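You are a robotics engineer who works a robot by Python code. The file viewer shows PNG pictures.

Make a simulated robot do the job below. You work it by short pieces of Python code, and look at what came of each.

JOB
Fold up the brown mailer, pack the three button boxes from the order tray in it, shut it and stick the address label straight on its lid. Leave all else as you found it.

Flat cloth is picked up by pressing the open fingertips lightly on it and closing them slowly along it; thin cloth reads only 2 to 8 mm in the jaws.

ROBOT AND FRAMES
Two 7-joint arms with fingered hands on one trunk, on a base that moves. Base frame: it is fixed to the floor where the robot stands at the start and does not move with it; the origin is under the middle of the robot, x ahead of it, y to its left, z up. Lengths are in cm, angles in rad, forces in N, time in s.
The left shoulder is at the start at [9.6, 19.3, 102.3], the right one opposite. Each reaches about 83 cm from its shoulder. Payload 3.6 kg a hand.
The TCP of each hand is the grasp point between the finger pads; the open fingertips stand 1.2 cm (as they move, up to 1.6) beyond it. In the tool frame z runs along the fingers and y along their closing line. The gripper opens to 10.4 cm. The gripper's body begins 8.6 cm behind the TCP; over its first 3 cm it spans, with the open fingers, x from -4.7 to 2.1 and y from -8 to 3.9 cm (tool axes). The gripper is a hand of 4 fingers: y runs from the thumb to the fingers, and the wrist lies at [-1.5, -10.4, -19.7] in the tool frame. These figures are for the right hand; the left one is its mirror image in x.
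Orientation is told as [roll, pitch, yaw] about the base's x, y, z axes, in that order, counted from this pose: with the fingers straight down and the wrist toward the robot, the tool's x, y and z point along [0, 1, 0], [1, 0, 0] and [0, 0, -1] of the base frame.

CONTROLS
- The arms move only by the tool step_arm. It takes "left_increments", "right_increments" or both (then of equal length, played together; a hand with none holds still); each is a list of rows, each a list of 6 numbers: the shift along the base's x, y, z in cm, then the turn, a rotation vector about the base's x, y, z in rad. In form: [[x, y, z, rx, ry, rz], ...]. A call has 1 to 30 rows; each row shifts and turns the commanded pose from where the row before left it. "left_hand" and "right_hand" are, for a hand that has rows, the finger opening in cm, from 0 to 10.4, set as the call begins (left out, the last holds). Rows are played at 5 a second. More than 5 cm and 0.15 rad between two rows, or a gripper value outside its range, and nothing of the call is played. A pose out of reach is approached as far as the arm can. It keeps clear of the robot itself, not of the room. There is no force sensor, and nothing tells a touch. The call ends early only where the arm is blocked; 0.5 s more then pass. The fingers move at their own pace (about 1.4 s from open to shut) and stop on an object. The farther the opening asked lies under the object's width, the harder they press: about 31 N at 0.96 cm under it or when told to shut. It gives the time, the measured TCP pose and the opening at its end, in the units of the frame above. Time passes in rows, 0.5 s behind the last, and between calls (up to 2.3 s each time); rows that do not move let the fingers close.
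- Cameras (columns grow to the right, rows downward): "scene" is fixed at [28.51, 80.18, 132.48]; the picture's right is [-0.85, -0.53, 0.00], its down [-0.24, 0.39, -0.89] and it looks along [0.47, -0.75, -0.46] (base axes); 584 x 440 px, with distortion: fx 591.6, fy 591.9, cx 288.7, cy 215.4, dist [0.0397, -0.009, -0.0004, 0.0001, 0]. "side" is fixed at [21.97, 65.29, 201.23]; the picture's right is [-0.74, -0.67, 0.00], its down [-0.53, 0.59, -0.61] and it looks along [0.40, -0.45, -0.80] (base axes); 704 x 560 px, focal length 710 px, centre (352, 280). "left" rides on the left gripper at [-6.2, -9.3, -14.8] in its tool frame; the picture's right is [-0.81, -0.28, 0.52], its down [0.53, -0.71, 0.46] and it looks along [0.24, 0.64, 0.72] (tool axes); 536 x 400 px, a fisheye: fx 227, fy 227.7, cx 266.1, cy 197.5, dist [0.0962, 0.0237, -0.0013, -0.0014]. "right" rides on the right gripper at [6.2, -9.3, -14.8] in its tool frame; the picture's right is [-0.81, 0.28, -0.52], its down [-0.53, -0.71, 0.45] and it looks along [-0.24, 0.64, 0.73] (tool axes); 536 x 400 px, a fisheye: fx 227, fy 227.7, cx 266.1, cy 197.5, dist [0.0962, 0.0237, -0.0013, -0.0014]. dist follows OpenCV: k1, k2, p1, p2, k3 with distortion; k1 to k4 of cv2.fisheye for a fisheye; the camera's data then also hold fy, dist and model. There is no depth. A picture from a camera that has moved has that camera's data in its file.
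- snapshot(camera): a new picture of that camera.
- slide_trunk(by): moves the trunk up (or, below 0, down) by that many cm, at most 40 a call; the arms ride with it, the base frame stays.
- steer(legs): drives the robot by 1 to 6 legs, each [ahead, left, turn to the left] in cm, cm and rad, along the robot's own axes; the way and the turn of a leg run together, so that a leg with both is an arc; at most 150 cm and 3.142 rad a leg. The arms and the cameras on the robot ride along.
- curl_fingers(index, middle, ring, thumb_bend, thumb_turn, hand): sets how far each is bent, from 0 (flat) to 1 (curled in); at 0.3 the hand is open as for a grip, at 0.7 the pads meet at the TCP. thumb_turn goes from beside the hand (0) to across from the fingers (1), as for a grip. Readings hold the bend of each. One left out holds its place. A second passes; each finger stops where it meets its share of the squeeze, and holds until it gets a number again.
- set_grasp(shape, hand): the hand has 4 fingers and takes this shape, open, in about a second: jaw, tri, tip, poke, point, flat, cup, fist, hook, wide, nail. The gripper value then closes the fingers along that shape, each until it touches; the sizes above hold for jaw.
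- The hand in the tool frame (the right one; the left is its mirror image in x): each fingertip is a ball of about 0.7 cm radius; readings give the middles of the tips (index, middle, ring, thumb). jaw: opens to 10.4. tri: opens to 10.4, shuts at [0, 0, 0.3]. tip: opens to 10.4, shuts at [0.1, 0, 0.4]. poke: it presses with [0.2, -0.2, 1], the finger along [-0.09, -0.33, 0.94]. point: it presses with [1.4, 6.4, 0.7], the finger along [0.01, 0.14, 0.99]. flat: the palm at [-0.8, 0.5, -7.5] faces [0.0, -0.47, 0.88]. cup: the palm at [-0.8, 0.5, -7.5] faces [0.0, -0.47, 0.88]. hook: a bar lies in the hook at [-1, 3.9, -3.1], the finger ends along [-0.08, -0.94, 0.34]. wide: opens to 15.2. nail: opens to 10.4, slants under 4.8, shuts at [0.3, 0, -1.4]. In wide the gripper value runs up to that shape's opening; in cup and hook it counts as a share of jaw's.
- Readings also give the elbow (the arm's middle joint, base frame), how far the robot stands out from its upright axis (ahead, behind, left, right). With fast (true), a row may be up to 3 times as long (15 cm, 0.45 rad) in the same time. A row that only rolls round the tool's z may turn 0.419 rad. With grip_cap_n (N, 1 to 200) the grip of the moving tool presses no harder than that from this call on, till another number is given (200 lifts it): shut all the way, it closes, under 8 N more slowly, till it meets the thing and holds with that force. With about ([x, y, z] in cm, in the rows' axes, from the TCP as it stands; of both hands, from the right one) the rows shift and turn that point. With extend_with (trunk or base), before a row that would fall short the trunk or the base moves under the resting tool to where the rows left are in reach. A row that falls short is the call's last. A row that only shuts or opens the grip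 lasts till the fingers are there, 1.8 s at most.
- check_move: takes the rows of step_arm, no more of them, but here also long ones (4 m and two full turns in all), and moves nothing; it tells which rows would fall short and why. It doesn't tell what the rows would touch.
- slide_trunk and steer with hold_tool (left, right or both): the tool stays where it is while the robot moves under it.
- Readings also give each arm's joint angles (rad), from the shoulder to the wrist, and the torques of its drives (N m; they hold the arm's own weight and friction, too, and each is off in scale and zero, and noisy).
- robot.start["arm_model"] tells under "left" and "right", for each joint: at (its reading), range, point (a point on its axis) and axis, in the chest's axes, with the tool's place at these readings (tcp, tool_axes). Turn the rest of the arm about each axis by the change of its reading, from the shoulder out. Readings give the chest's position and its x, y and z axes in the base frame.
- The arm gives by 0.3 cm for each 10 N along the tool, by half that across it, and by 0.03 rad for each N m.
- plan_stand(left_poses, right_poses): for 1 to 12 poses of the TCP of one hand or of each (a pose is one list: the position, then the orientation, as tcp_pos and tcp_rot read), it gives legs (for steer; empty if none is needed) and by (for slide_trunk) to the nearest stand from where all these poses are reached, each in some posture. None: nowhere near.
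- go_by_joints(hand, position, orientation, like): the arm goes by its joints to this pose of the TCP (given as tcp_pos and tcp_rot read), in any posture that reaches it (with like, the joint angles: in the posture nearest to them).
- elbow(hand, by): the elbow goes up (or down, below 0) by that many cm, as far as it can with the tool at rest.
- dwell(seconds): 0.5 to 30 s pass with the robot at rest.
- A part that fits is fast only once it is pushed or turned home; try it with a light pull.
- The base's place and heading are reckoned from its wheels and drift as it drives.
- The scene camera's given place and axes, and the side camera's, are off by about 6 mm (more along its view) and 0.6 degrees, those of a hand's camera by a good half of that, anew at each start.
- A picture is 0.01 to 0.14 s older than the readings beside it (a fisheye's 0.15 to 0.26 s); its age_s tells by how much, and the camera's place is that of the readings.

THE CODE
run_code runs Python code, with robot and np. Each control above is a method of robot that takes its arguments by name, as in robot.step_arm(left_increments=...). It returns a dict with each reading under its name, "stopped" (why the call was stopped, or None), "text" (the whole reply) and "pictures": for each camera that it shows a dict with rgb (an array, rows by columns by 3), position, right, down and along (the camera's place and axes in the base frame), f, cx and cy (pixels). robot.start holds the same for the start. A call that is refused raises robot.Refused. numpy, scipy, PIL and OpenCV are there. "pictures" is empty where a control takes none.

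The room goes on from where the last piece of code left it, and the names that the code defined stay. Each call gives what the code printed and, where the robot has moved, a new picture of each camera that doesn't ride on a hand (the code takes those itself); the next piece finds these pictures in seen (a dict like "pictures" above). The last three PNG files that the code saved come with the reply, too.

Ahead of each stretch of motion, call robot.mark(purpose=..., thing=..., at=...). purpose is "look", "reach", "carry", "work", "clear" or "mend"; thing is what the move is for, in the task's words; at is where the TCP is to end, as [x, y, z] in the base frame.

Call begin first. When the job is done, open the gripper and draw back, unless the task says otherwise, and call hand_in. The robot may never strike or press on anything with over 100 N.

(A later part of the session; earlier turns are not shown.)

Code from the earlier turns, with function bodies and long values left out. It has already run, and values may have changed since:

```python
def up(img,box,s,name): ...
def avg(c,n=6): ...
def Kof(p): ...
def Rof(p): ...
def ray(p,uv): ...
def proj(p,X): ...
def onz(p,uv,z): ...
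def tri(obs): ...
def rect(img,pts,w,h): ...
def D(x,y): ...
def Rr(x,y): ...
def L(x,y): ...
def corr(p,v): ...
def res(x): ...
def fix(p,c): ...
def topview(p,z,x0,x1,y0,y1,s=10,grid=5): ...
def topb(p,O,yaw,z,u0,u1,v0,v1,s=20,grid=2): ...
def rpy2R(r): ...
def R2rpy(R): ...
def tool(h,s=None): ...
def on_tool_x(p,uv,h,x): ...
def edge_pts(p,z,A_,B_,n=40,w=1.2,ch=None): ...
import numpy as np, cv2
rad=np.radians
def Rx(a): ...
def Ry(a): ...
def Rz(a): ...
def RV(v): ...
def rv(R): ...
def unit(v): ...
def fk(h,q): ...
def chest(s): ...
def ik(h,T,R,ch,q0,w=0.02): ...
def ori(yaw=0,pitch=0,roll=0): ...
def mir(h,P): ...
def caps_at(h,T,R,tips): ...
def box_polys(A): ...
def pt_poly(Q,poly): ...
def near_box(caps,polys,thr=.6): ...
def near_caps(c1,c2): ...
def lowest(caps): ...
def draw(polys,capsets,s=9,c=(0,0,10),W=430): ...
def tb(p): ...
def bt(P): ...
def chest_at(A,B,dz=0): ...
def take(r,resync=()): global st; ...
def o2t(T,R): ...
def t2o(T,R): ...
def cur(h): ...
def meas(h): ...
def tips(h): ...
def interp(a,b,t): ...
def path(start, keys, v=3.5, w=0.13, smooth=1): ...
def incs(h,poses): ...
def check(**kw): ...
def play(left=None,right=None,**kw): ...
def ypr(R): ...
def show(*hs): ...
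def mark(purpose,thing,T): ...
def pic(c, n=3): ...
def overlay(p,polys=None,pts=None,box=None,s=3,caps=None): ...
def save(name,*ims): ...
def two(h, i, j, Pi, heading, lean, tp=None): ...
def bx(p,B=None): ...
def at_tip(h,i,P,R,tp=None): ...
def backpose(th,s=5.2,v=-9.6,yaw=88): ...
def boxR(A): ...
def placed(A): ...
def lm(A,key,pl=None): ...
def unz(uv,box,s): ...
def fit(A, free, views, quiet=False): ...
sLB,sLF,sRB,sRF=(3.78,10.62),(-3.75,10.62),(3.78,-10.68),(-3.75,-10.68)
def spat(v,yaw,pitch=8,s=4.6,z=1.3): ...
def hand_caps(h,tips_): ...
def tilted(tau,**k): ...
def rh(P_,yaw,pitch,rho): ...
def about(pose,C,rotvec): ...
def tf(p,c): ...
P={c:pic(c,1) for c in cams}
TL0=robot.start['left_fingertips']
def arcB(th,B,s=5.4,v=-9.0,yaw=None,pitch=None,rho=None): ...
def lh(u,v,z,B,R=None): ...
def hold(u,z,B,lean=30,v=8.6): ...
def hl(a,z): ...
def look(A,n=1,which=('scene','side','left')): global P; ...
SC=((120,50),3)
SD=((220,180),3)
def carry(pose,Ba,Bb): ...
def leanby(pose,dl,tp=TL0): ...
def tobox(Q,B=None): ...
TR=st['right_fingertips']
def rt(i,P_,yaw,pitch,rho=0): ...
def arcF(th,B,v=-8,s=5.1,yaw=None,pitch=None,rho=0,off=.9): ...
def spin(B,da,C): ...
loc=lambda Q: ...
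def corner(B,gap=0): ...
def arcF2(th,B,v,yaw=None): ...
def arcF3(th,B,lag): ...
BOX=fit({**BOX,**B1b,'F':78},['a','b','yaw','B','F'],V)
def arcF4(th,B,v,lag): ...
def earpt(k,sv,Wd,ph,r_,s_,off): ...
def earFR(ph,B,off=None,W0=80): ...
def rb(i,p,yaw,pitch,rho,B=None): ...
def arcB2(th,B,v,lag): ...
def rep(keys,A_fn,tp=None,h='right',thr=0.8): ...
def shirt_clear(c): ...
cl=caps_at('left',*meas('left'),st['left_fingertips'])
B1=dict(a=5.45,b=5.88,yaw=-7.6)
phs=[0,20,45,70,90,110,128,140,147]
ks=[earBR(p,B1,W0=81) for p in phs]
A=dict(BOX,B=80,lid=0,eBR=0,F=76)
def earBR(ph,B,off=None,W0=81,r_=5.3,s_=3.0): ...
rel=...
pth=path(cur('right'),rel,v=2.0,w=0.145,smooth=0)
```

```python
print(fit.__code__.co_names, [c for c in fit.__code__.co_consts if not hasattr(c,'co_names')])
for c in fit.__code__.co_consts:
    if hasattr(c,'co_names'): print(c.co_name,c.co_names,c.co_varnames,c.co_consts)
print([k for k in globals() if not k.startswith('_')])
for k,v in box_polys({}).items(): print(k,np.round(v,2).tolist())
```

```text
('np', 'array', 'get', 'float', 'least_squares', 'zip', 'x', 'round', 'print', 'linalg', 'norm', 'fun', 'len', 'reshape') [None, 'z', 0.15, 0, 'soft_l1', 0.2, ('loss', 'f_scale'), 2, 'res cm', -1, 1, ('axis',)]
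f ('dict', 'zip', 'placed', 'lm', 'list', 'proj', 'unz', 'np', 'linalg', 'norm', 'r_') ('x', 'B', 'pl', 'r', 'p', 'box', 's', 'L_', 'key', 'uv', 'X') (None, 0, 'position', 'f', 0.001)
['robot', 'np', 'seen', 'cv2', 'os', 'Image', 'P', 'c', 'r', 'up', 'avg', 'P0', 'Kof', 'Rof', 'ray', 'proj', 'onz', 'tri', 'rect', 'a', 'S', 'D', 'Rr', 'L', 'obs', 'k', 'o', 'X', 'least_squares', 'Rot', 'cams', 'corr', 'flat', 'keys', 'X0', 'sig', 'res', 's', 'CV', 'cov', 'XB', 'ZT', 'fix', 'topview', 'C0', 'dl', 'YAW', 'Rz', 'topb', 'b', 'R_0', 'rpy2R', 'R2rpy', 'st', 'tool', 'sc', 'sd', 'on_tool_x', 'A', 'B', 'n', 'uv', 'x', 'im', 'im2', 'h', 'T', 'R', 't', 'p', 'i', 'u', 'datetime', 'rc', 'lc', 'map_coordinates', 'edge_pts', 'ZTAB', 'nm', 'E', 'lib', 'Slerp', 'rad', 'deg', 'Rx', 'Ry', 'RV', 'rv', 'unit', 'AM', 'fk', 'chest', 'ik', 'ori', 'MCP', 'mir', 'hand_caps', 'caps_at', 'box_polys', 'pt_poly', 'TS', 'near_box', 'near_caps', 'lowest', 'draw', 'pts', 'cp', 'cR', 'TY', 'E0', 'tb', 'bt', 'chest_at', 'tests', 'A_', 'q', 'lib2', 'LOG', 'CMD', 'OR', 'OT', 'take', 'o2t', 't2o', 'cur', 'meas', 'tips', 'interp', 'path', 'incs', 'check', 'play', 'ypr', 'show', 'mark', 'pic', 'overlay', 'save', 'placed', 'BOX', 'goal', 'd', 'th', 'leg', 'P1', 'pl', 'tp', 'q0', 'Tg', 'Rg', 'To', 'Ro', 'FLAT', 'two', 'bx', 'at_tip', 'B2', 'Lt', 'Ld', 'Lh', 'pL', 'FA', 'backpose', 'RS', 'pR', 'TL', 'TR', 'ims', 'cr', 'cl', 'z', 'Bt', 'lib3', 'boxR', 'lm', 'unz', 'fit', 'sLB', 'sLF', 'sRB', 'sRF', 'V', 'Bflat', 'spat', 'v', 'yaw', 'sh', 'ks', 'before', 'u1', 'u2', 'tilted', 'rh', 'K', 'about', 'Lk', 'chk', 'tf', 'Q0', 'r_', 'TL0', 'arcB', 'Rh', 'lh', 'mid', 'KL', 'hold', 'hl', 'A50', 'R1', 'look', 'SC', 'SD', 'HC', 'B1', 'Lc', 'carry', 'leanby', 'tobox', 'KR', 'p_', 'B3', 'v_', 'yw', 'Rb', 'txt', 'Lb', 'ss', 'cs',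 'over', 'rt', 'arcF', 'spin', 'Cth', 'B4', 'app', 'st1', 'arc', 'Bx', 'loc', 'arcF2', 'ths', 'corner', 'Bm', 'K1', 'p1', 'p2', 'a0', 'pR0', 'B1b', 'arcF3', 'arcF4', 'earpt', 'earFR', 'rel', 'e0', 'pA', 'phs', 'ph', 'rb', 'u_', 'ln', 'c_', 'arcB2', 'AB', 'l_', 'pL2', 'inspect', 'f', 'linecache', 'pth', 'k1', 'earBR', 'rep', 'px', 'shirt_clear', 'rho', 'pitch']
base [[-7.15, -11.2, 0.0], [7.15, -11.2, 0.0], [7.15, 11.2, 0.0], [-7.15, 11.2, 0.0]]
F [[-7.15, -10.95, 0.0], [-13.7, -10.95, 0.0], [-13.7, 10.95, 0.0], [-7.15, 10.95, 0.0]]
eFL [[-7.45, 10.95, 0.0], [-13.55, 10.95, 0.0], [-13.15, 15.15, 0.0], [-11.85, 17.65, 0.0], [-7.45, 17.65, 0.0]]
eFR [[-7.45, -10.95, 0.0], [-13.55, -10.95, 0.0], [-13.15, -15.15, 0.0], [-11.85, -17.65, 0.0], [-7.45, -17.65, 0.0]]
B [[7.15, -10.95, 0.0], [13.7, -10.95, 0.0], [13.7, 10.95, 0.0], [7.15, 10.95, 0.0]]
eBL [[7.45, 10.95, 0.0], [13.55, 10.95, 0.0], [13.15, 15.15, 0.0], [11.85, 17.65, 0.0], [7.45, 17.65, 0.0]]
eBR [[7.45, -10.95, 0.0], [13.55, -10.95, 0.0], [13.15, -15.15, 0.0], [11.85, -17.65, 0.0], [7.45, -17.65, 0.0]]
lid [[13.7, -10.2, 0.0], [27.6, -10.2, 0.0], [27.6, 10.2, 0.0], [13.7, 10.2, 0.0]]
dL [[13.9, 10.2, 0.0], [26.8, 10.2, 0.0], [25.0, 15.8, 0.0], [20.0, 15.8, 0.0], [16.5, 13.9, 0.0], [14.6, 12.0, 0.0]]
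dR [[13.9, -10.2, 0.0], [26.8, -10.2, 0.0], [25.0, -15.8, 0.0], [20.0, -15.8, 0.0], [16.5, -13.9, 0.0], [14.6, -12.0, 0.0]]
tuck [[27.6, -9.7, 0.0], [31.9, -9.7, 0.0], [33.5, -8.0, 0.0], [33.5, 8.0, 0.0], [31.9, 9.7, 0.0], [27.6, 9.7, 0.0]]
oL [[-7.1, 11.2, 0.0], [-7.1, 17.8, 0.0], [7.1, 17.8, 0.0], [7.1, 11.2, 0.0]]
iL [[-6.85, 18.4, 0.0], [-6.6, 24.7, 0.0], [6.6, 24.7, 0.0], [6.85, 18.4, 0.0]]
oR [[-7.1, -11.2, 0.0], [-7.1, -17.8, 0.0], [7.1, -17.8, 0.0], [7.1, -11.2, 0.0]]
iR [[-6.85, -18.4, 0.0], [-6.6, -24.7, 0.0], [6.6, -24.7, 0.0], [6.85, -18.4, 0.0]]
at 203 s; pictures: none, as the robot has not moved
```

```python
print(sLB,sLF,sRB,sRF)
V=[(P['side'],*SD,[(sLB,(353,629)),(sRB,(548,414)),(sRF,(639,472)),(('eBR',3),(577,291)),(('eBL',3),(225,638)),(('dL',2),(206,486)),(('dR',2),(542,167)),(('eFR',3),(633,399))]),
   (P['scene'],*SC,[(sLB,(485,720)),(('eBR',3),(659,413)),(('eBL',3),(333,697)),(('dL',2),(304,428))])]
A=fit(dict(BOX,F=76),['a','b','yaw','B','lid','eBR','dR','dL','eBL','F','eFR'],V); print(A)
```

```text
(3.78, 10.62) (-3.75, 10.62) (3.78, -10.68) (-3.75, -10.68)
{'a': 5.11, 'b': 5.95, 'yaw': -9.33, 'B': 75.04, 'lid': 7.87, 'eBR': 17.52, 'dR': 13.31, 'dL': 2.25, 'eBL': 2.49, 'F': 72.14, 'eFR': 87.25} res cm [0.2 0.1 0.  0.  0.1 0.  0.  0.  0.1 0.  0.1 0.1]
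{'a': 5.11, 'b': 5.95, 'yaw': -9.33, 'B': 75.04, 'lid': 7.87, 'dR': 13.31, 'eBR': 17.52, 'F': 72.14, 'eFR': 87.25, 'dL': 2.25, 'eBL': 2.49}
at 203 s; pictures: none, as the robot has not moved
```

```python
B1=dict(a=5.13,b=5.95,yaw=-9.2); BOX.update(B1); BOX.update(B=78,lid=4,dR=12,eBR=16)
ks=[earBR(p,B1,W0=79) for p in [15,30,45,60,75]]
pth=path(cur('right'),ks,v=1.5,smooth=0)
mark('work','back-right ear of the mailer',earBR(146,B1,W0=79)[0])
r=play(right=pth)
show('right'); print(np.round(tobox(tips('right')),1))
look(dict(BOX,B=80,eBR=72,F=73),which=('side','right'))
```

```text
right tcp [ -2.88 -11.96   8.92] ypr [ 40.9 -20.6  87.1] err [-0.17  0.02  0.31] [ 0.  -0.4  0.1] open 5.26 fingers [0.05, 0.0, 0.02, 0.97, 0.1]
   tips [[5.31, -7.6, 6.91], [5.63, -7.14, 4.35], [4.42, -8.59, 2.61], [4.39, -11.83, 12.06]] tool [[1.19, 9.18, -2.13], [-1.01, 10.58, -1.88], [-3.3, 9.45, -2.06], [4.65, 4.12, -4.9]]
   q [1.838, 1.384, -1.491, 1.691, 2.841, -1.312, 0.047] tq [8.92, 2.36, 5.29, 1.52, 0.88, -0.23, -0.12] elbow [-24. -39.  20.]
[[  2.3 -13.3   6.9]
 [  2.6 -12.8   4.3]
 [  1.6 -14.5   2.6]
 [  2.1 -17.7  12.1]]
at 208 s; pictures: scene, side, a.png, b.png
```

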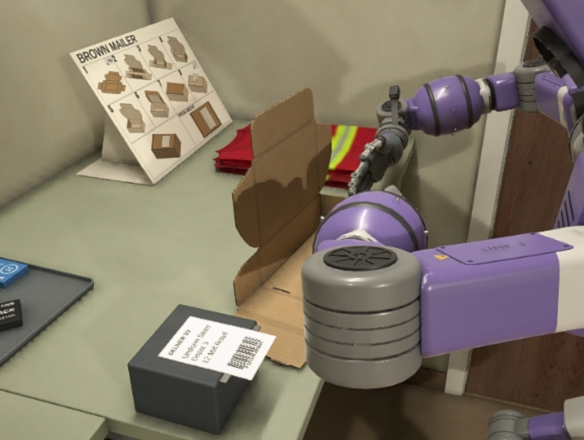

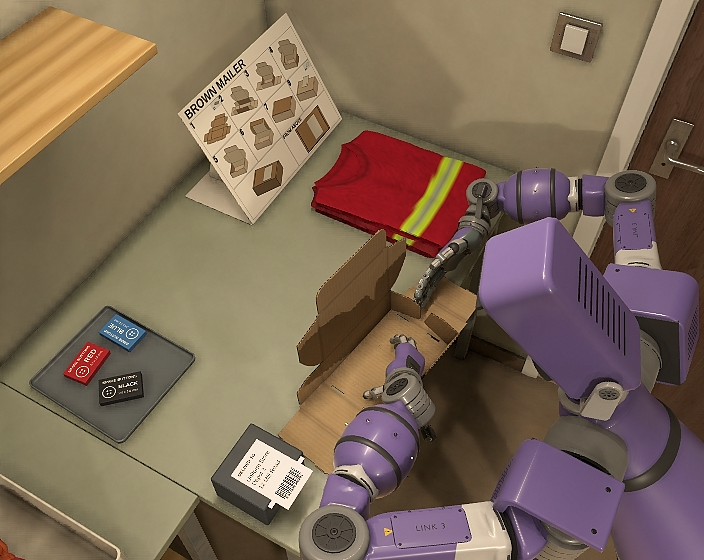

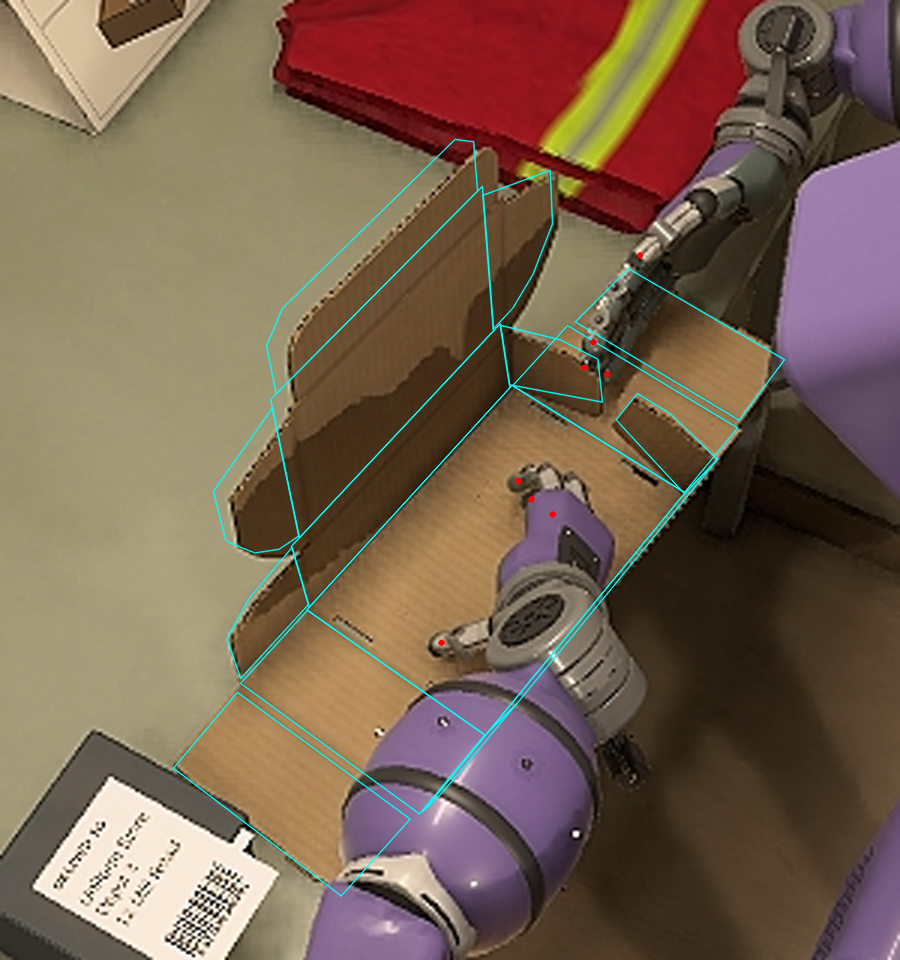

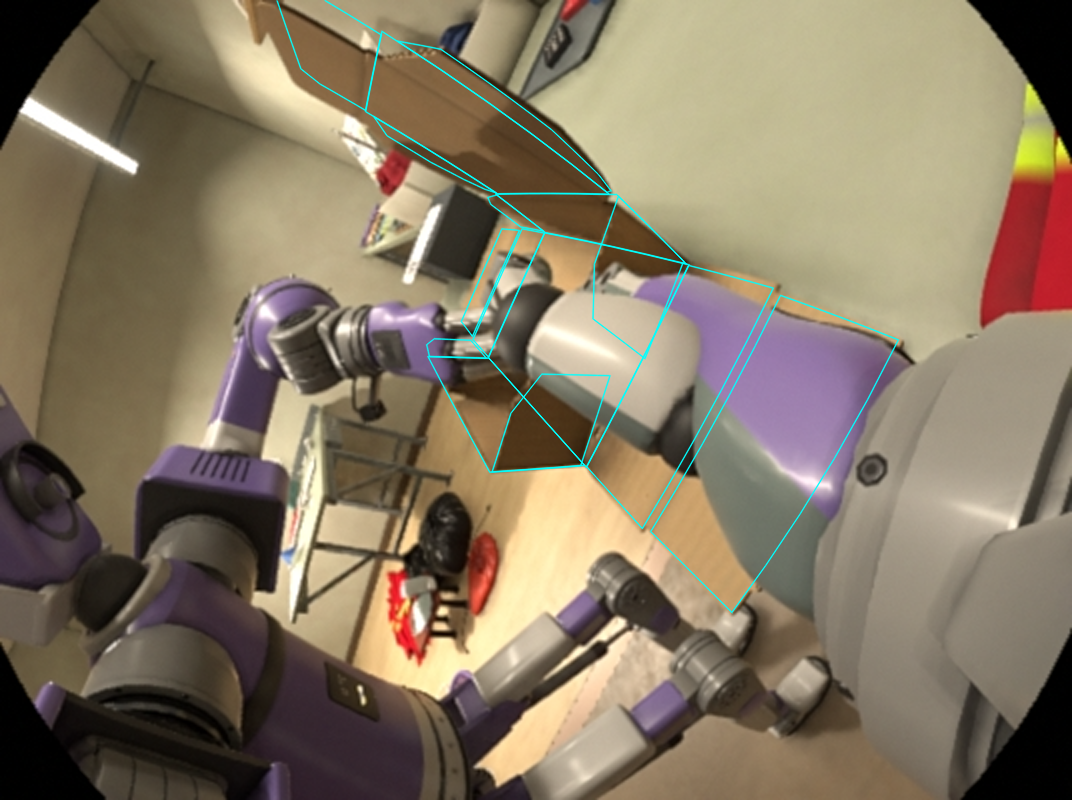

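```python
ks=[earBR(p,B1,W0=82,s_=2.8,r_=5.2) for p in [90,105,120,132,141,148]]
pth=path(cur('right'),ks,v=1.4,smooth=0)+[ks[-1]]*3
r=play(right=pth)
show('right'); print(np.round(tobox(tips('right')),1))
look(dict(BOX,B=77,eBR=144,F=73),which=('side','right'))
```

```text
right tcp [-1.38 -5.12  5.77] ypr [32.7 -8.  73.3] err [-0.14  0.13  0.21] [-0.  -0.2  0.5] open 5.26 fingers [0.05, 0.01, 0.02, 0.99, 0.13]
   tips [[7.4, -1.51, 6.24], [8.43, -1.16, 3.97], [7.78, -2.72, 1.92], [4.55, -5.3, 11.01]] tool [[1.19, 9.18, -2.13], [-0.89, 10.54, -1.78], [-3.3, 9.45, -2.06], [4.65, 4.12, -4.9]]
   q [1.864, 1.367, -1.555, 1.909, 2.779, -0.899, -0.173] tq [8.32, 2.04, 5.38, 1.34, 0.61, 0.13, -0.13] elbow [-24. -39.  20.]
[[  3.4  -7.    6.2]
 [  4.4  -6.5   4. ]
 [  4.   -8.1   1.9]
 [  1.2 -11.2  11. ]]
at 215 s; pictures: scene, side, a.png, b.png
```

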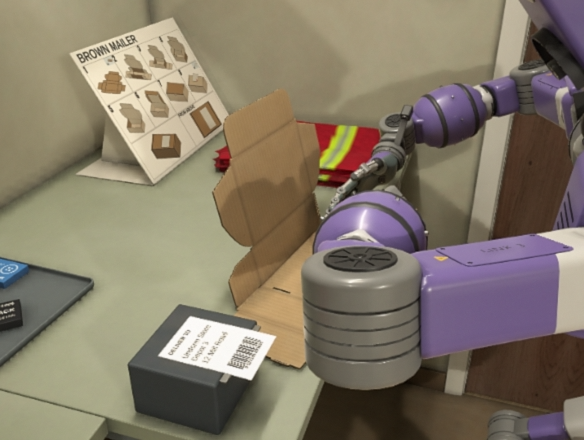

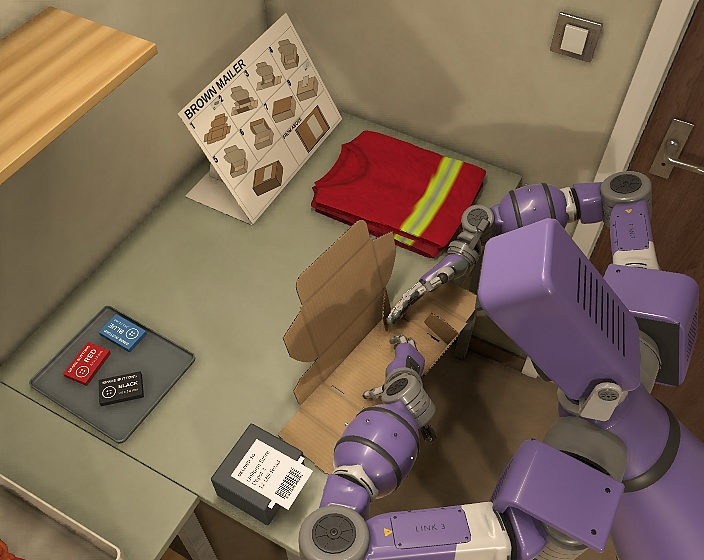

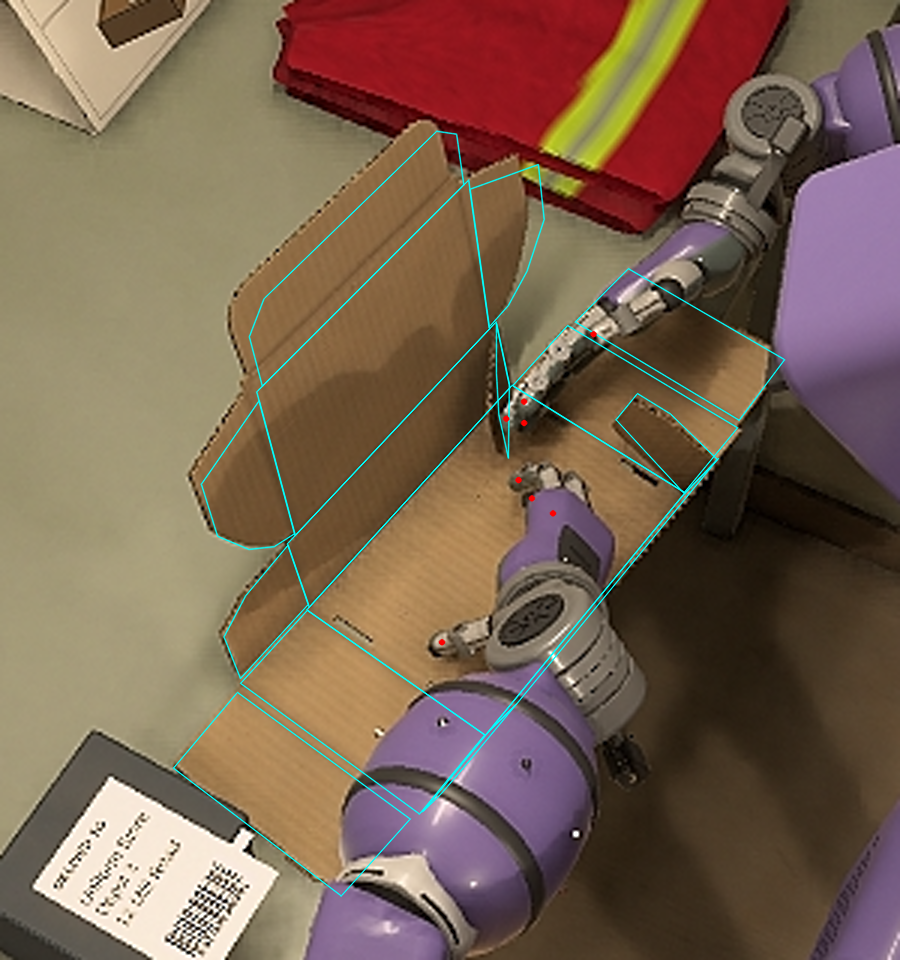

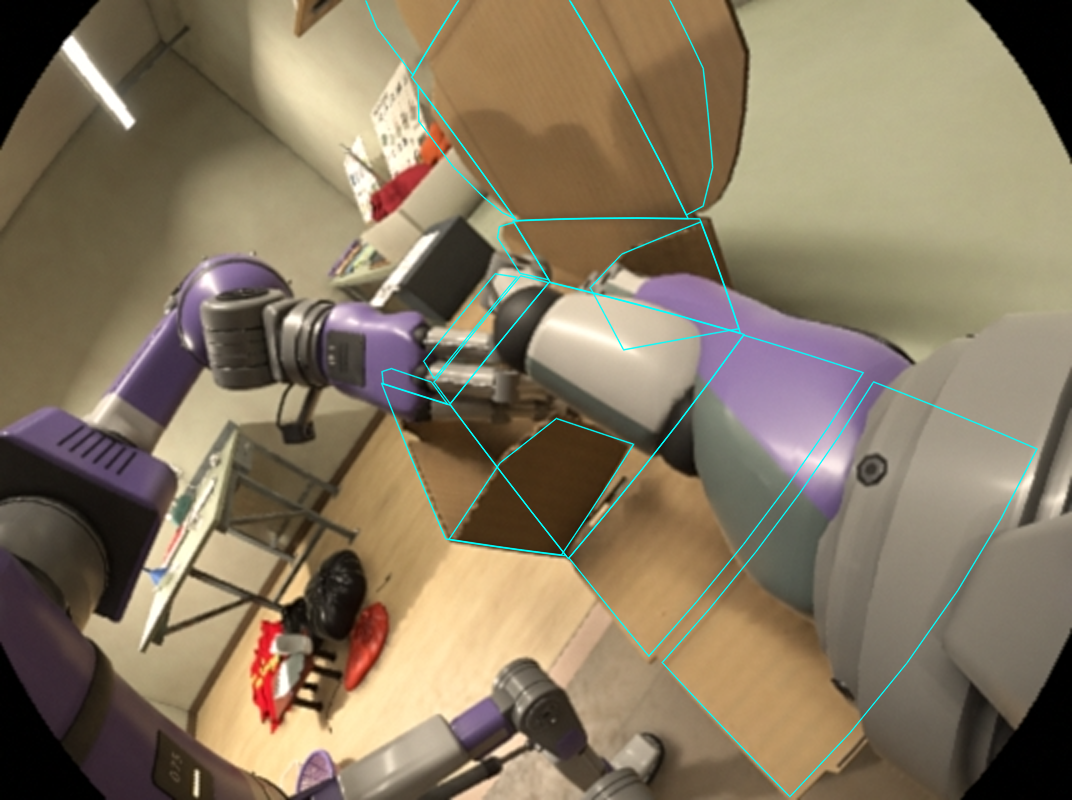

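```python
def jawtips(h,op):
    g=op/2+0.7; t=np.array([[0.6,g,0.38],[-1.1,g,0.42],[-2.78,g+.08,0],[0,-g-.1,0.25]])
    if h=='left': t[:,0]*=-1
    return t
def jp(h,i,p,yaw,pitch,op,B,roll=0):
    # jaw of hand h with tip i (or tool point) at box point p
    return at_tip(h,i,bx(p,B),ori(yaw+B['yaw'],pitch,roll),jawtips(h,op))
print(np.round(ori(90,30),2))
def Fp(th,s,sv=-1,u=0):
    t=rad(th); H=np.array([-11.2,6.72])+0.6*np.array([np.sin(t/2),np.cos(t/2)])
    q=H+s*np.array([np.sin(t),np.cos(t)])+0.83*np.array([-np.cos(t),np.sin(t)])
    return [u,-sv*q[0],q[1]]
def arcS(be,R_,u,sv=-1): return [u,sv*(11.2+R_*np.cos(rad(be))),.12+R_*np.sin(rad(be))]
B1=dict(a=5.2,b=5.95,yaw=-8.8); BOX.update(B1)
OP=4.8
pick=[jp('right',1,[-4.9,-27,-1.6],76,58,OP,B1), jp('right',1,[-4.9,-23.2,-1.7],76,58,OP,B1)]
lift=[jp('right',1,arcS(b_,R_,u),yw,pt,OP,B1) for b_,R_,u,yw,pt in [(10,11.8,-4.9,76,56),(28,11.5,-4.4,79,52),(48,11.3,-2.6,85,46),(70,11.2,-0.8,90,42),(90,11,0,90,40),(106,10.6,0,90,39)]]
roll=[jp('right',1,Fp(t,s),90,pt,OP,B1) for t,s,pt in [(70,4.1,36),(90,4.1,27),(110,4.5,14),(130,5.2,1)]]
Lh=hold(-0.5,-0.4,B1,7,11.6); clh=caps_at('left',Lh[0]+[0,0,1.1],Lh[1],TL0)
print('left',np.round(tobox(Lh[0]+(Lh[1]@np.array(TL0).T).T),1).tolist(),near_box(clh,placed(dict(BOX,B=80,lid=3,F=84,eBR=85,oR=90,iR=90)),2.0))
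for k in pick+lift+roll:
    c=caps_at('right',k[0],k[1],jawtips('right',OP)); tp=k[0]+(k[1]@jawtips('right',OP).T).T
    tabl=min(min(np.hypot(max(-x[0],0),max(x[2],0))-r_ for x in [p+(q-p)*t for t in np.linspace(0,1,6)]) for nm,p,q,r_ in c)
    print(np.round(tobox(tp)[[1,3]],1).tolist(),'table',round(tabl,1),shirt_clear(c),near_caps(c,clh),near_box(c,{k_:v for k_,v in placed(dict(BOX,B=80,lid=3,F=84,eBR=85)).items() if k_ not in('oR','iR')},1.2))
rel=[earBR(p,B1,W0=82,s_=2.8,r_=5.2,off=o)+(1.6,) for p,o in [(130,.6),(110,.7),(90,.9)]]+[rb(1,[1.8,-15.5,4.4],84,22,-88)+(3,)]
go=[jp('right',1,[-3,-23,5],80,38,OP,B1,0),jp('right',1,[-4.9,-28,1.5],76,54,OP,B1)]+pick
check(right=rel and [k[:2] for k in rel]+go+lift+roll)
check(left=[hold(-1.6,-0.6,B1,22,8),hold(-1.2,1.5,B1,15,9),Lh])
```

```text
[[-1.    0.    0.  ]
 [ 0.    0.87  0.5 ]
 [ 0.    0.5  -0.87]]
left [[-0.5, -0.1, -0.4], [1.2, -0.1, -0.3], [2.9, -0.1, 0.3], [-0.5, 11.6, -0.4]] {('index2', 'base'): -0.2, ('middle2', 'base'): -0.1, ('ring2', 'base'): 0.5, ('thumb2', 'base'): -0.1, ('thumb2', 'oL'): -0.2}
[[-4.9, -27.0, -1.6], [-6.8, -30.1, -6.9]] table 1.6 (np.float64(9.2), 'ring2') (25.8, 'index2', 'index2') {}
[[-4.9, -23.2, -1.7], [-6.8, -26.3, -7.0]] table 1.0 (np.float64(9.5), 'ring1') (22.2, 'middle2', 'index2') {}
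[[-4.9, -22.8, 2.2], [-6.9, -26.1, -3.0]] table 2.3 (np.float64(9.6), 'ring2') (21.5, 'middle2', 'middle1') {}
[[-4.4, -21.4, 5.5], [-6.2, -25.1, 0.7]] table 4.1 (np.float64(10.1), 'ring2') (19.8, 'middle2', 'middle1') {}
[[-2.6, -18.8, 8.5], [-4.1, -23.1, 4.1]] table 3.9 (np.float64(9.7), 'wrist') (17.2, 'middle2', 'middle1') {}
[[-0.8, -15.0, 10.6], [-1.9, -19.8, 6.6]] table 5.8 (np.float64(9.5), 'wrist') (14.0, 'middle2', 'middle1') {}
[[0.0, -11.2, 11.1], [-1.1, -16.1, 7.2]] table 6.4 (np.float64(9.8), 'flange') (10.7, 'middle2', 'middle1') {}
[[0.0, -8.3, 10.3], [-1.1, -13.3, 6.5]] table 5.7 (np.float64(9.4), 'wrist') (7.8, 'middle2', 'middle1') {('thumb2', 'eFR'): 0.9}
[[0.0, -7.3, 9.4], [-1.1, -12.5, 5.8]] table 5.0 (np.float64(9.6), 'wrist') (6.4, 'middle2', 'middle1') {('thumb2', 'eFR'): -0.1}
[[0.0, -6.7, 8.0], [-1.1, -12.4, 5.3]] table 4.5 (np.float64(11.2), 'flange') (5.2, 'middle2', 'middle1') {('thumb2', 'eFR'): -0.3}
[[-0.0, -6.2, 6.3], [-1.1, -12.4, 4.9]] table 4.1 (np.float64(13.6), 'flange') (4.2, 'middle2', 'middle1') {('thumb2', 'eFR'): -0.3}
[[-0.0, -6.1, 4.3], [-1.1, -12.4, 4.3]] table 3.5 (np.float64(15.6), 'flange') (2.7, 'middle1', 'middle1') {('thumb2', 'eFR'): -0.3}
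right every row is in reach
right fingertips at the last pose, as now bent (base frame): [[62.5, 6.5, 87.2], [64.5, 8.0, 86.9], [67.0, 7.2, 87.2], [59.5, 1.2, 89.9]]
left every row is in reach
left fingertips at the last pose, as now bent (base frame): [[64.7, 6.4, 80.0], [66.4, 6.8, 80.0], [68.0, 7.0, 80.6], [64.2, 18.5, 80.2]]
at 218 s; pictures: scene, side
```

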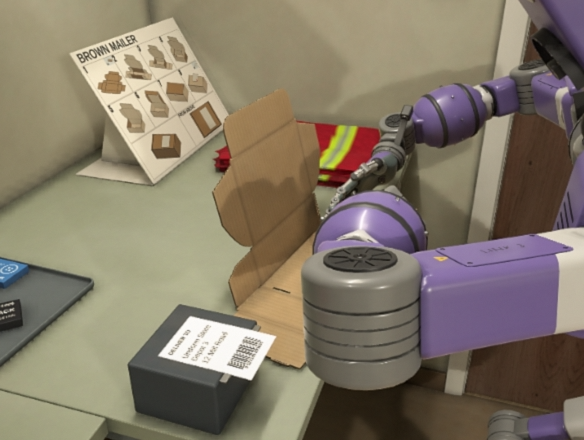

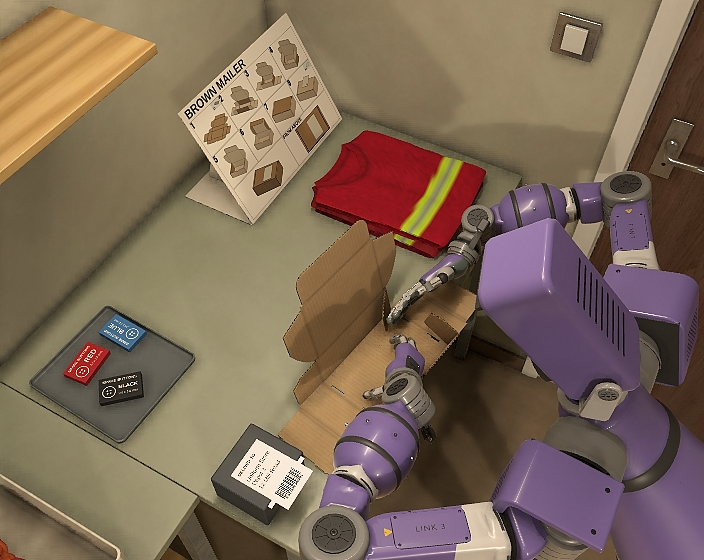

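```python
Bold={'a': 5.59, 'b': 5.88, 'yaw': -7.51}
pR=path(cur('right'),rel,v=1.6,smooth=0)
Lm=hold(-1.6,-0.6,Bold,16,8)
pL=path(cur('left'),[Lm],v=1.0,w=0.055,smooth=0)
print(len(pR),len(pL))
n=max(len(pR),len(pL)); pR=pR+[pR[-1]]*(n-len(pR)); pL=[cur('left')]*(n-len(pL))+pL
mark('clear','back-right ear of the mailer',rel[-1][0])
r=play(left=pL,right=pR)
show()
look(dict(BOX,B=80,lid=2,dR=5,eBR=84,F=84,eFR=84),which=('scene','side','right'))
```

```text
8 7
left tcp [4.51 7.96 0.91] ypr [-94.7   1.2  16.6] err [ 0.04 -0.2   1.17] [-0.  -0.7 -0.4] open 9.57 jaw [0.28, 0.3, 0.3, 0.37, 0.99]
   tips [[3.3, 1.97, 0.76], [5.23, 1.94, 1.03], [6.69, 1.76, 1.83], [5.32, 13.92, 0.9]] tool [[-0.77, 6.07, 0.06], [1.16, 5.95, 0.35], [2.79, 6.02, 0.01], [0.33, -6.0, -0.02]]
   q [-0.665, 2.508, 1.166, 2.084, 1.518, -0.543, -0.262] tq [5.7, 1.35, -0.47, 0.59, 0.51, -0.9, 0.51] elbow [-6. 46. 29.]
right tcp [ -5.04 -13.84   7.25] ypr [ 36.  -11.5  77.5] err [-0.12  0.09  0.03] [-0.2 -0.4  0.5] open 5.28 fingers [0.05, 0.01, 0.02, 0.99, 0.13]
   tips [[3.56, -9.83, 7.01], [4.36, -9.38, 4.67], [3.6, -10.92, 2.64], [1.35, -13.86, 11.92]] tool [[1.19, 9.18, -2.13], [-0.89, 10.54, -1.78], [-3.3, 9.45, -2.06], [4.65, 4.12, -4.9]]
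   q [1.833, 1.518, -1.524, 1.785, 2.841, -1.234, -0.204] tq [6.71, 2.28, 4.85, 0.83, 0.82, -0.14, -0.12] elbow [-28. -40.  21.]
at 222 s; pictures: scene, side, a.png, b.png, c.png
```

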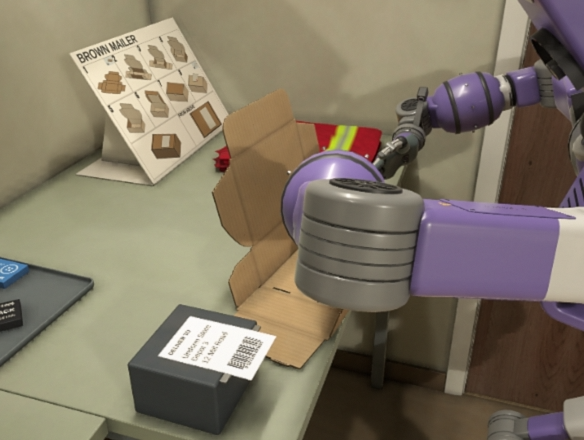

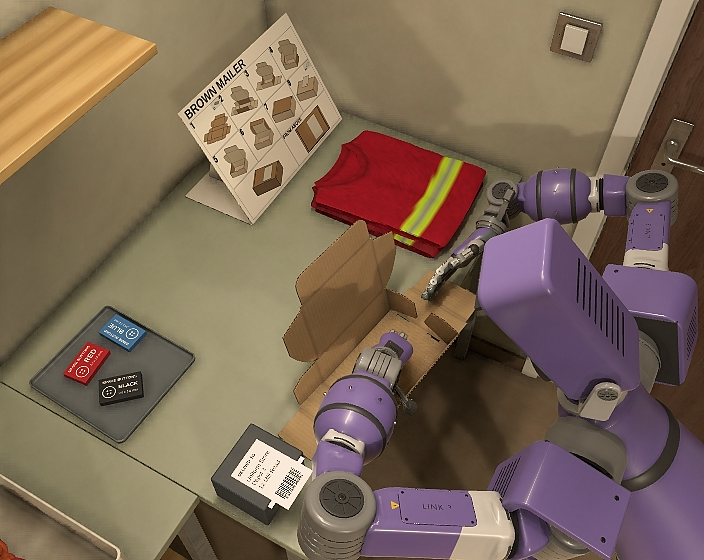

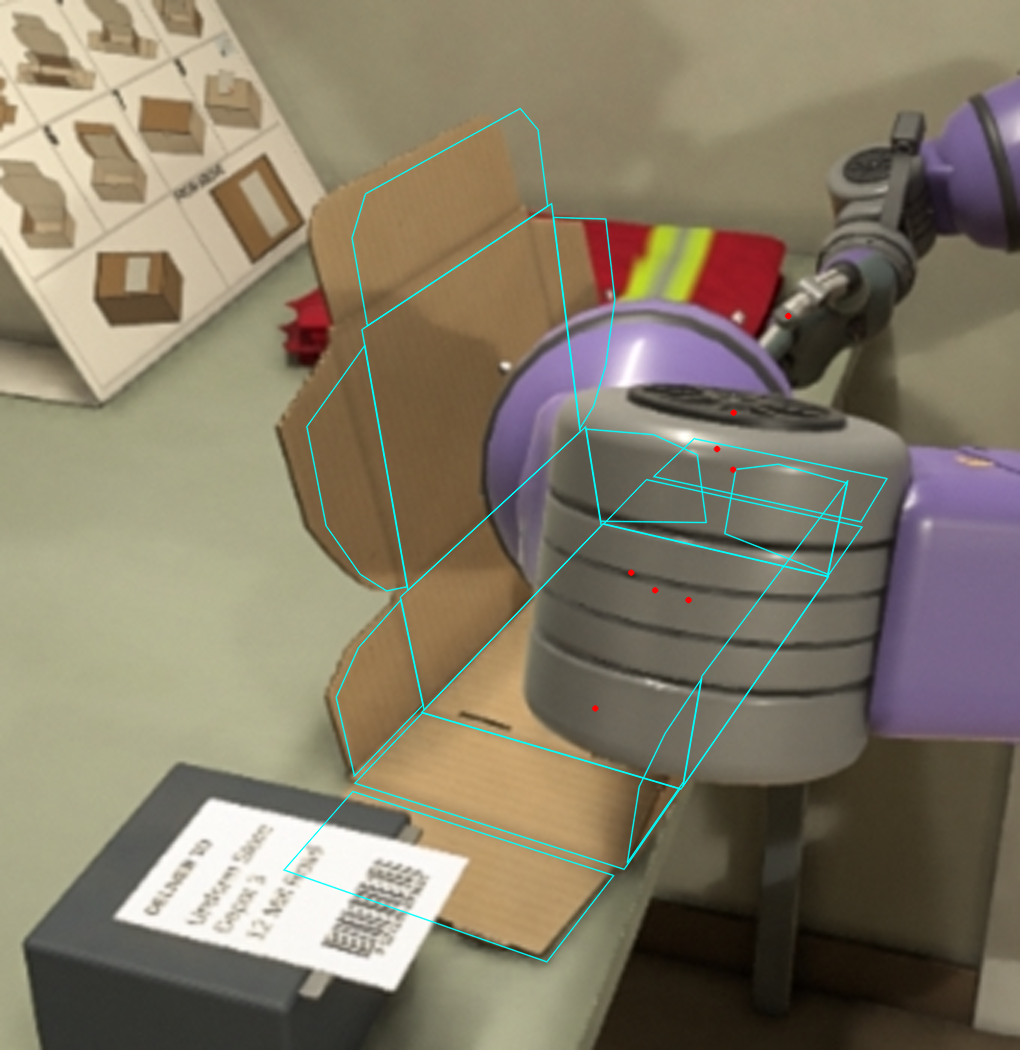

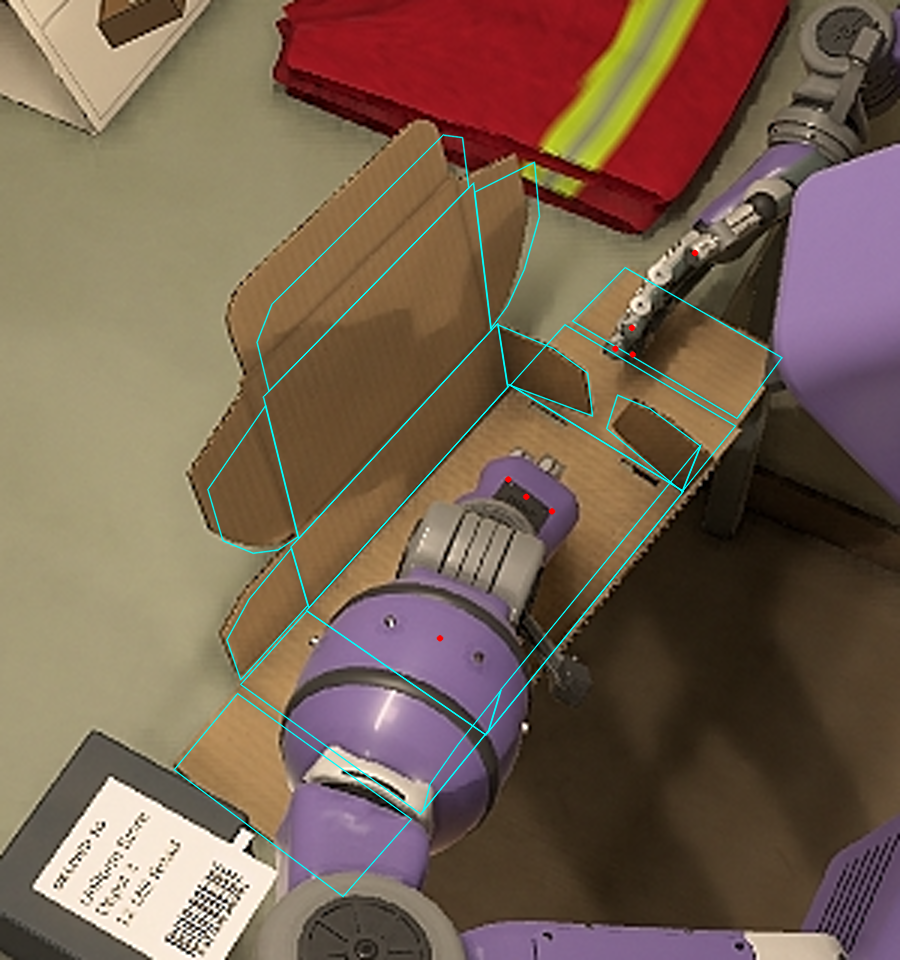

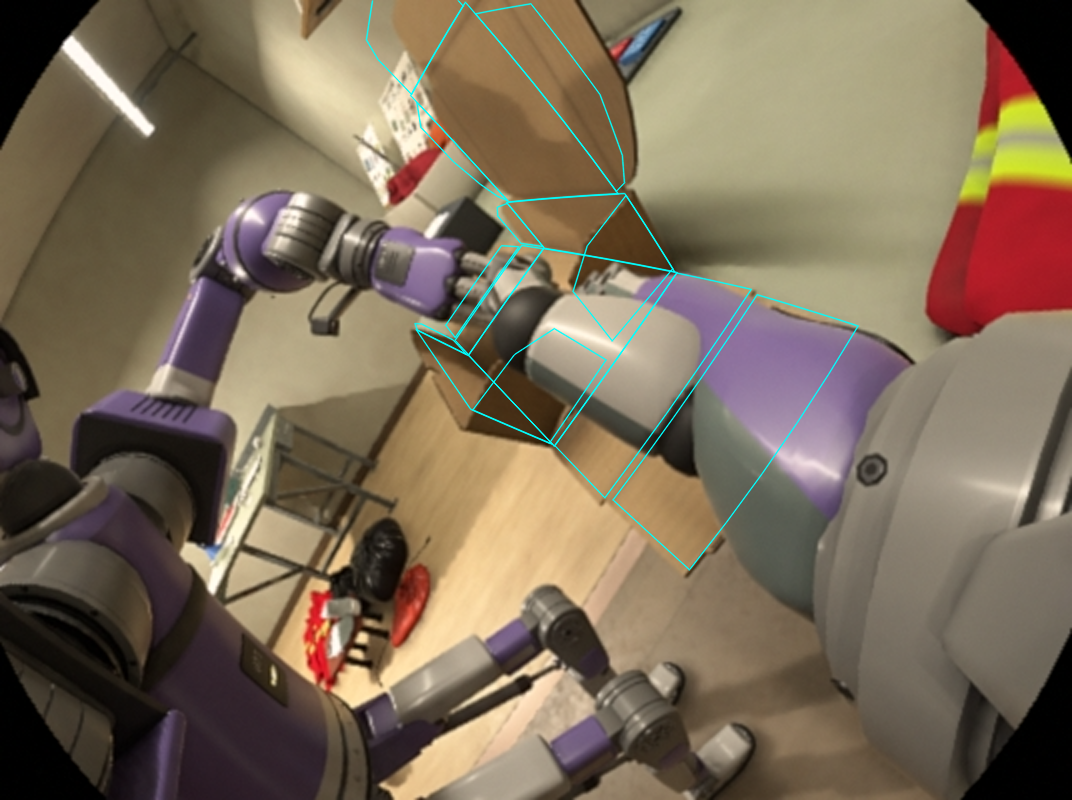

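```python
B1=dict(a=5.15,b=5.95,yaw=-9.0); BOX.update(B1); BOX.update(F=77,B=76,lid=0,dR=5,eBR=84,eFR=86)
pick=[jp('right',1,[-4.9,-27.3,-1.6],76,58,OP,B1), jp('right',1,[-4.9,-23.2,-1.7],76,58,OP,B1)]
k0=jp('right',1,[-3.5,-24.5,5],78,42,OP,B1); k1=jp('right',1,[-5.2,-28.2,1.5],76,55,OP,B1)
# first key half-way through the roll, kept high
Tm,Rm=cur('right'); Rmid=RV(0.5*rv(k0[1]@Rm.T))@Rm
kmid=(0.5*(Tm+k0[0])+[0,0,2.5],Rmid)
pR=path(cur('right'),[kmid+(3.5,),k0+(3.5,),k1+(3,),pick[0]+(2.5,),pick[1]+(1.5,)],w=0.14,smooth=0)
A=dict(BOX)
for k in pR:
    c=caps_at('right',k[0],k[1],jawtips('right',OP)); tp=k[0]+(k[1]@jawtips('right',OP).T).T
    tabl=min(min(np.hypot(max(-x[0],0),max(x[2],0))-r_ for x in [p+(q-p)*t for t in np.linspace(0,1,6)]) for nm,p,q,r_ in c)
    print(np.round(tobox(tp)[[1,3]],1).tolist(),'table',round(tabl,1),shirt_clear(c)[0],near_box(c,placed(A),1.0))
Lh=hold(-0.5,-0.4,B1,7,11.6)
pL=path(cur('left'),[hold(-1.6,1.0,Bold,16,8)+(1.0,),hold(-1.2,2.0,B1,13,9.2)+(1.2,),hold(-0.5,1.8,B1,7,11.6)+(1.5,),hold(-0.5,1.0,B1,7,11.6)+(0.8,),Lh+(0.7,)],smooth=0)
print(len(pR),len(pL)); check(left=pL); check(right=pR)
```

```text
[[-4.6, -19.6, 5.8], [-9.1, -23.7, 7.6]] table 3.9 4.4 {}
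[[-4.3, -20.0, 6.2], [-9.0, -24.2, 7.3]] table 4.3 4.8 {}
[[-4.1, -20.4, 6.6], [-8.8, -24.7, 7.1]] table 4.7 5.5 {}
[[-3.8, -20.9, 7.0], [-8.6, -25.2, 6.9]] table 5.2 6.4 {}
[[-3.7, -21.3, 7.4], [-8.3, -25.7, 6.7]] table 5.7 7.3 {}
[[-3.5, -21.8, 7.8], [-8.0, -26.1, 6.5]] table 6.2 8.2 {}
[[-3.4, -22.2, 7.4], [-7.7, -26.6, 5.5]] table 6.0 8.4 {}
[[-3.4, -22.7, 6.9], [-7.3, -27.1, 4.5]] table 5.7 8.5 {}
[[-3.3, -23.1, 6.5], [-6.9, -27.6, 3.5]] table 5.5 8.4 {}
[[-3.4, -23.6, 6.0], [-6.5, -28.0, 2.6]] table 5.2 8.3 {}
[[-3.4, -24.0, 5.5], [-6.0, -28.5, 1.7]] table 4.7 8.2 {}
[[-3.5, -24.5, 5.0], [-5.6, -29.0, 0.9]] table 4.2 8.2 {}
[[-4.3, -26.3, 3.3], [-6.4, -30.3, -1.3]] table 3.3 8.7 {}
[[-5.2, -28.2, 1.5], [-7.2, -31.6, -3.6]] table 2.8 9.7 {}
[[-5.0, -27.7, -0.0], [-7.0, -31.0, -5.2]] table 2.0 9.5 {}
[[-4.9, -27.3, -1.6], [-6.8, -30.4, -6.9]] table 1.8 9.3 {}
[[-4.9, -25.9, -1.6], [-6.8, -29.0, -6.9]] table 1.6 9.3 {}
[[-4.9, -24.6, -1.7], [-6.8, -27.7, -6.9]] table 1.4 9.4 {('index2', 'iR'): 0.0, ('middle2', 'iR'): -0.1, ('ring2', 'iR'): 0.6}
[[-4.9, -23.2, -1.7], [-6.8, -26.3, -7.0]] table 1.2 9.6 {('index1', 'iR'): 0.7, ('index2', 'iR'): -0.4, ('middle2', 'iR'): -0.6, ('ring2', 'iR'): -0.6}
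19 9
left every row is in reach
left fingertips at the last pose, as now bent (base frame): [[64.7, 6.4, 80.0], [66.4, 6.7, 80.0], [68.0, 6.9, 80.6], [64.0, 18.5, 80.1]]
right every row is in reach
right fingertips at the last pose, as now bent (base frame): [[59.5, -15.2, 85.1], [61.7, -14.7, 86.1], [63.9, -15.9, 85.4], [55.2, -19.7, 82.3]]
at 225 s; pictures: scene, side
```

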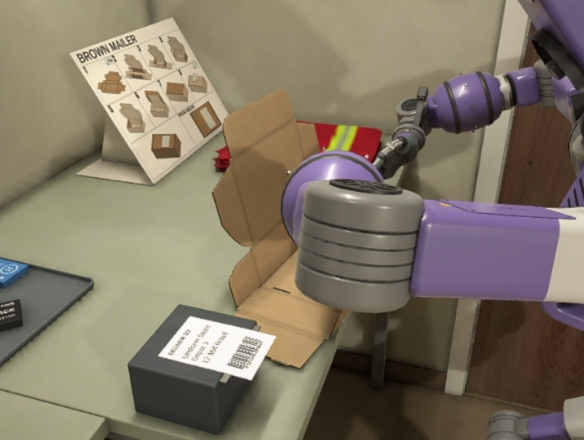

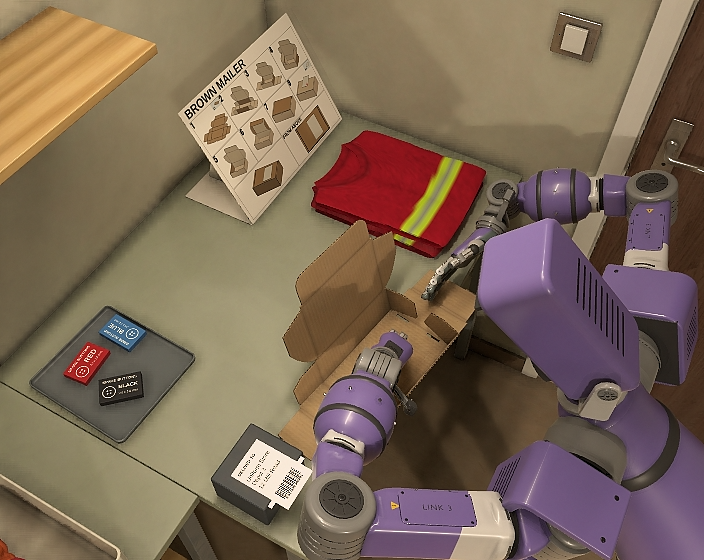

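```python
pick=[jp('right',1,[-5.0,-27.2,-2.4],76,58,OP,B1), jp('right',1,[-5.0,-23.2,-3.0],76,58,OP,B1)]
pR=path(cur('right'),[kmid+(3.5,),k0+(3.5,),k1+(3,),pick[0]+(2.5,),pick[1]+(1.6,)],w=0.14,smooth=0)
pL=pL+[pL[-1]]*(len(pR)-len(pL))
mark('reach','right side wall of the mailer',pick[1][0])
r=play(left=pL,right=pR,right_hand=OP)
show()
look(BOX,which=('scene','side','right'))
```

```text
left tcp [ 5.88 11.76  0.92] ypr [-95.5   1.5   7.6] err [0.09 0.13 1.01] [-0.8 -0.5  0.1] open 9.45 jaw [0.31, 0.3, 0.3, 0.35, 0.97]
   tips [[4.82, 5.93, 0.8], [6.44, 5.61, 0.88], [8.06, 5.52, 1.44], [6.55, 17.74, 0.66]] tool [[-0.53, 5.9, 0.21], [1.11, 6.07, 0.35], [2.79, 6.02, 0.01], [0.07, -6.02, 0.12]]
   q [-0.543, 2.393, 1.335, 1.995, 2.033, -0.819, -0.607] tq [5.39, 3.37, 0.96, 0.82, -0.26, -0.14, -0.07] elbow [-7. 48. 23.]
right tcp [ -5.16 -17.59  -5.39] ypr [67.4 57.3 -0.7] err [ 0.05 -0.    0.02] [-0.8 -0.1 -0.2] open 9.58 flat [0.01, 0.0, 0.0, 0.7, 0.0]
   tips [[-5.16, -14.22, 4.09], [-2.71, -14.14, 4.57], [-0.91, -15.91, 4.25], [-9.23, -16.81, 1.91]] tool [[1.26, 9.66, -2.51], [-0.96, 10.61, -1.89], [-3.31, 9.83, -2.48], [4.0, 5.69, -4.7]]
   q [2.979, 2.117, -2.58, 1.908, 2.859, -1.175, -1.847] tq [1.47, -8.64, 3.7, 3.16, 0.84, -0.14, 0.01] elbow [-41. -36.   4.]
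at 233 s; pictures: scene, side, a.png, b.png, c.png
```

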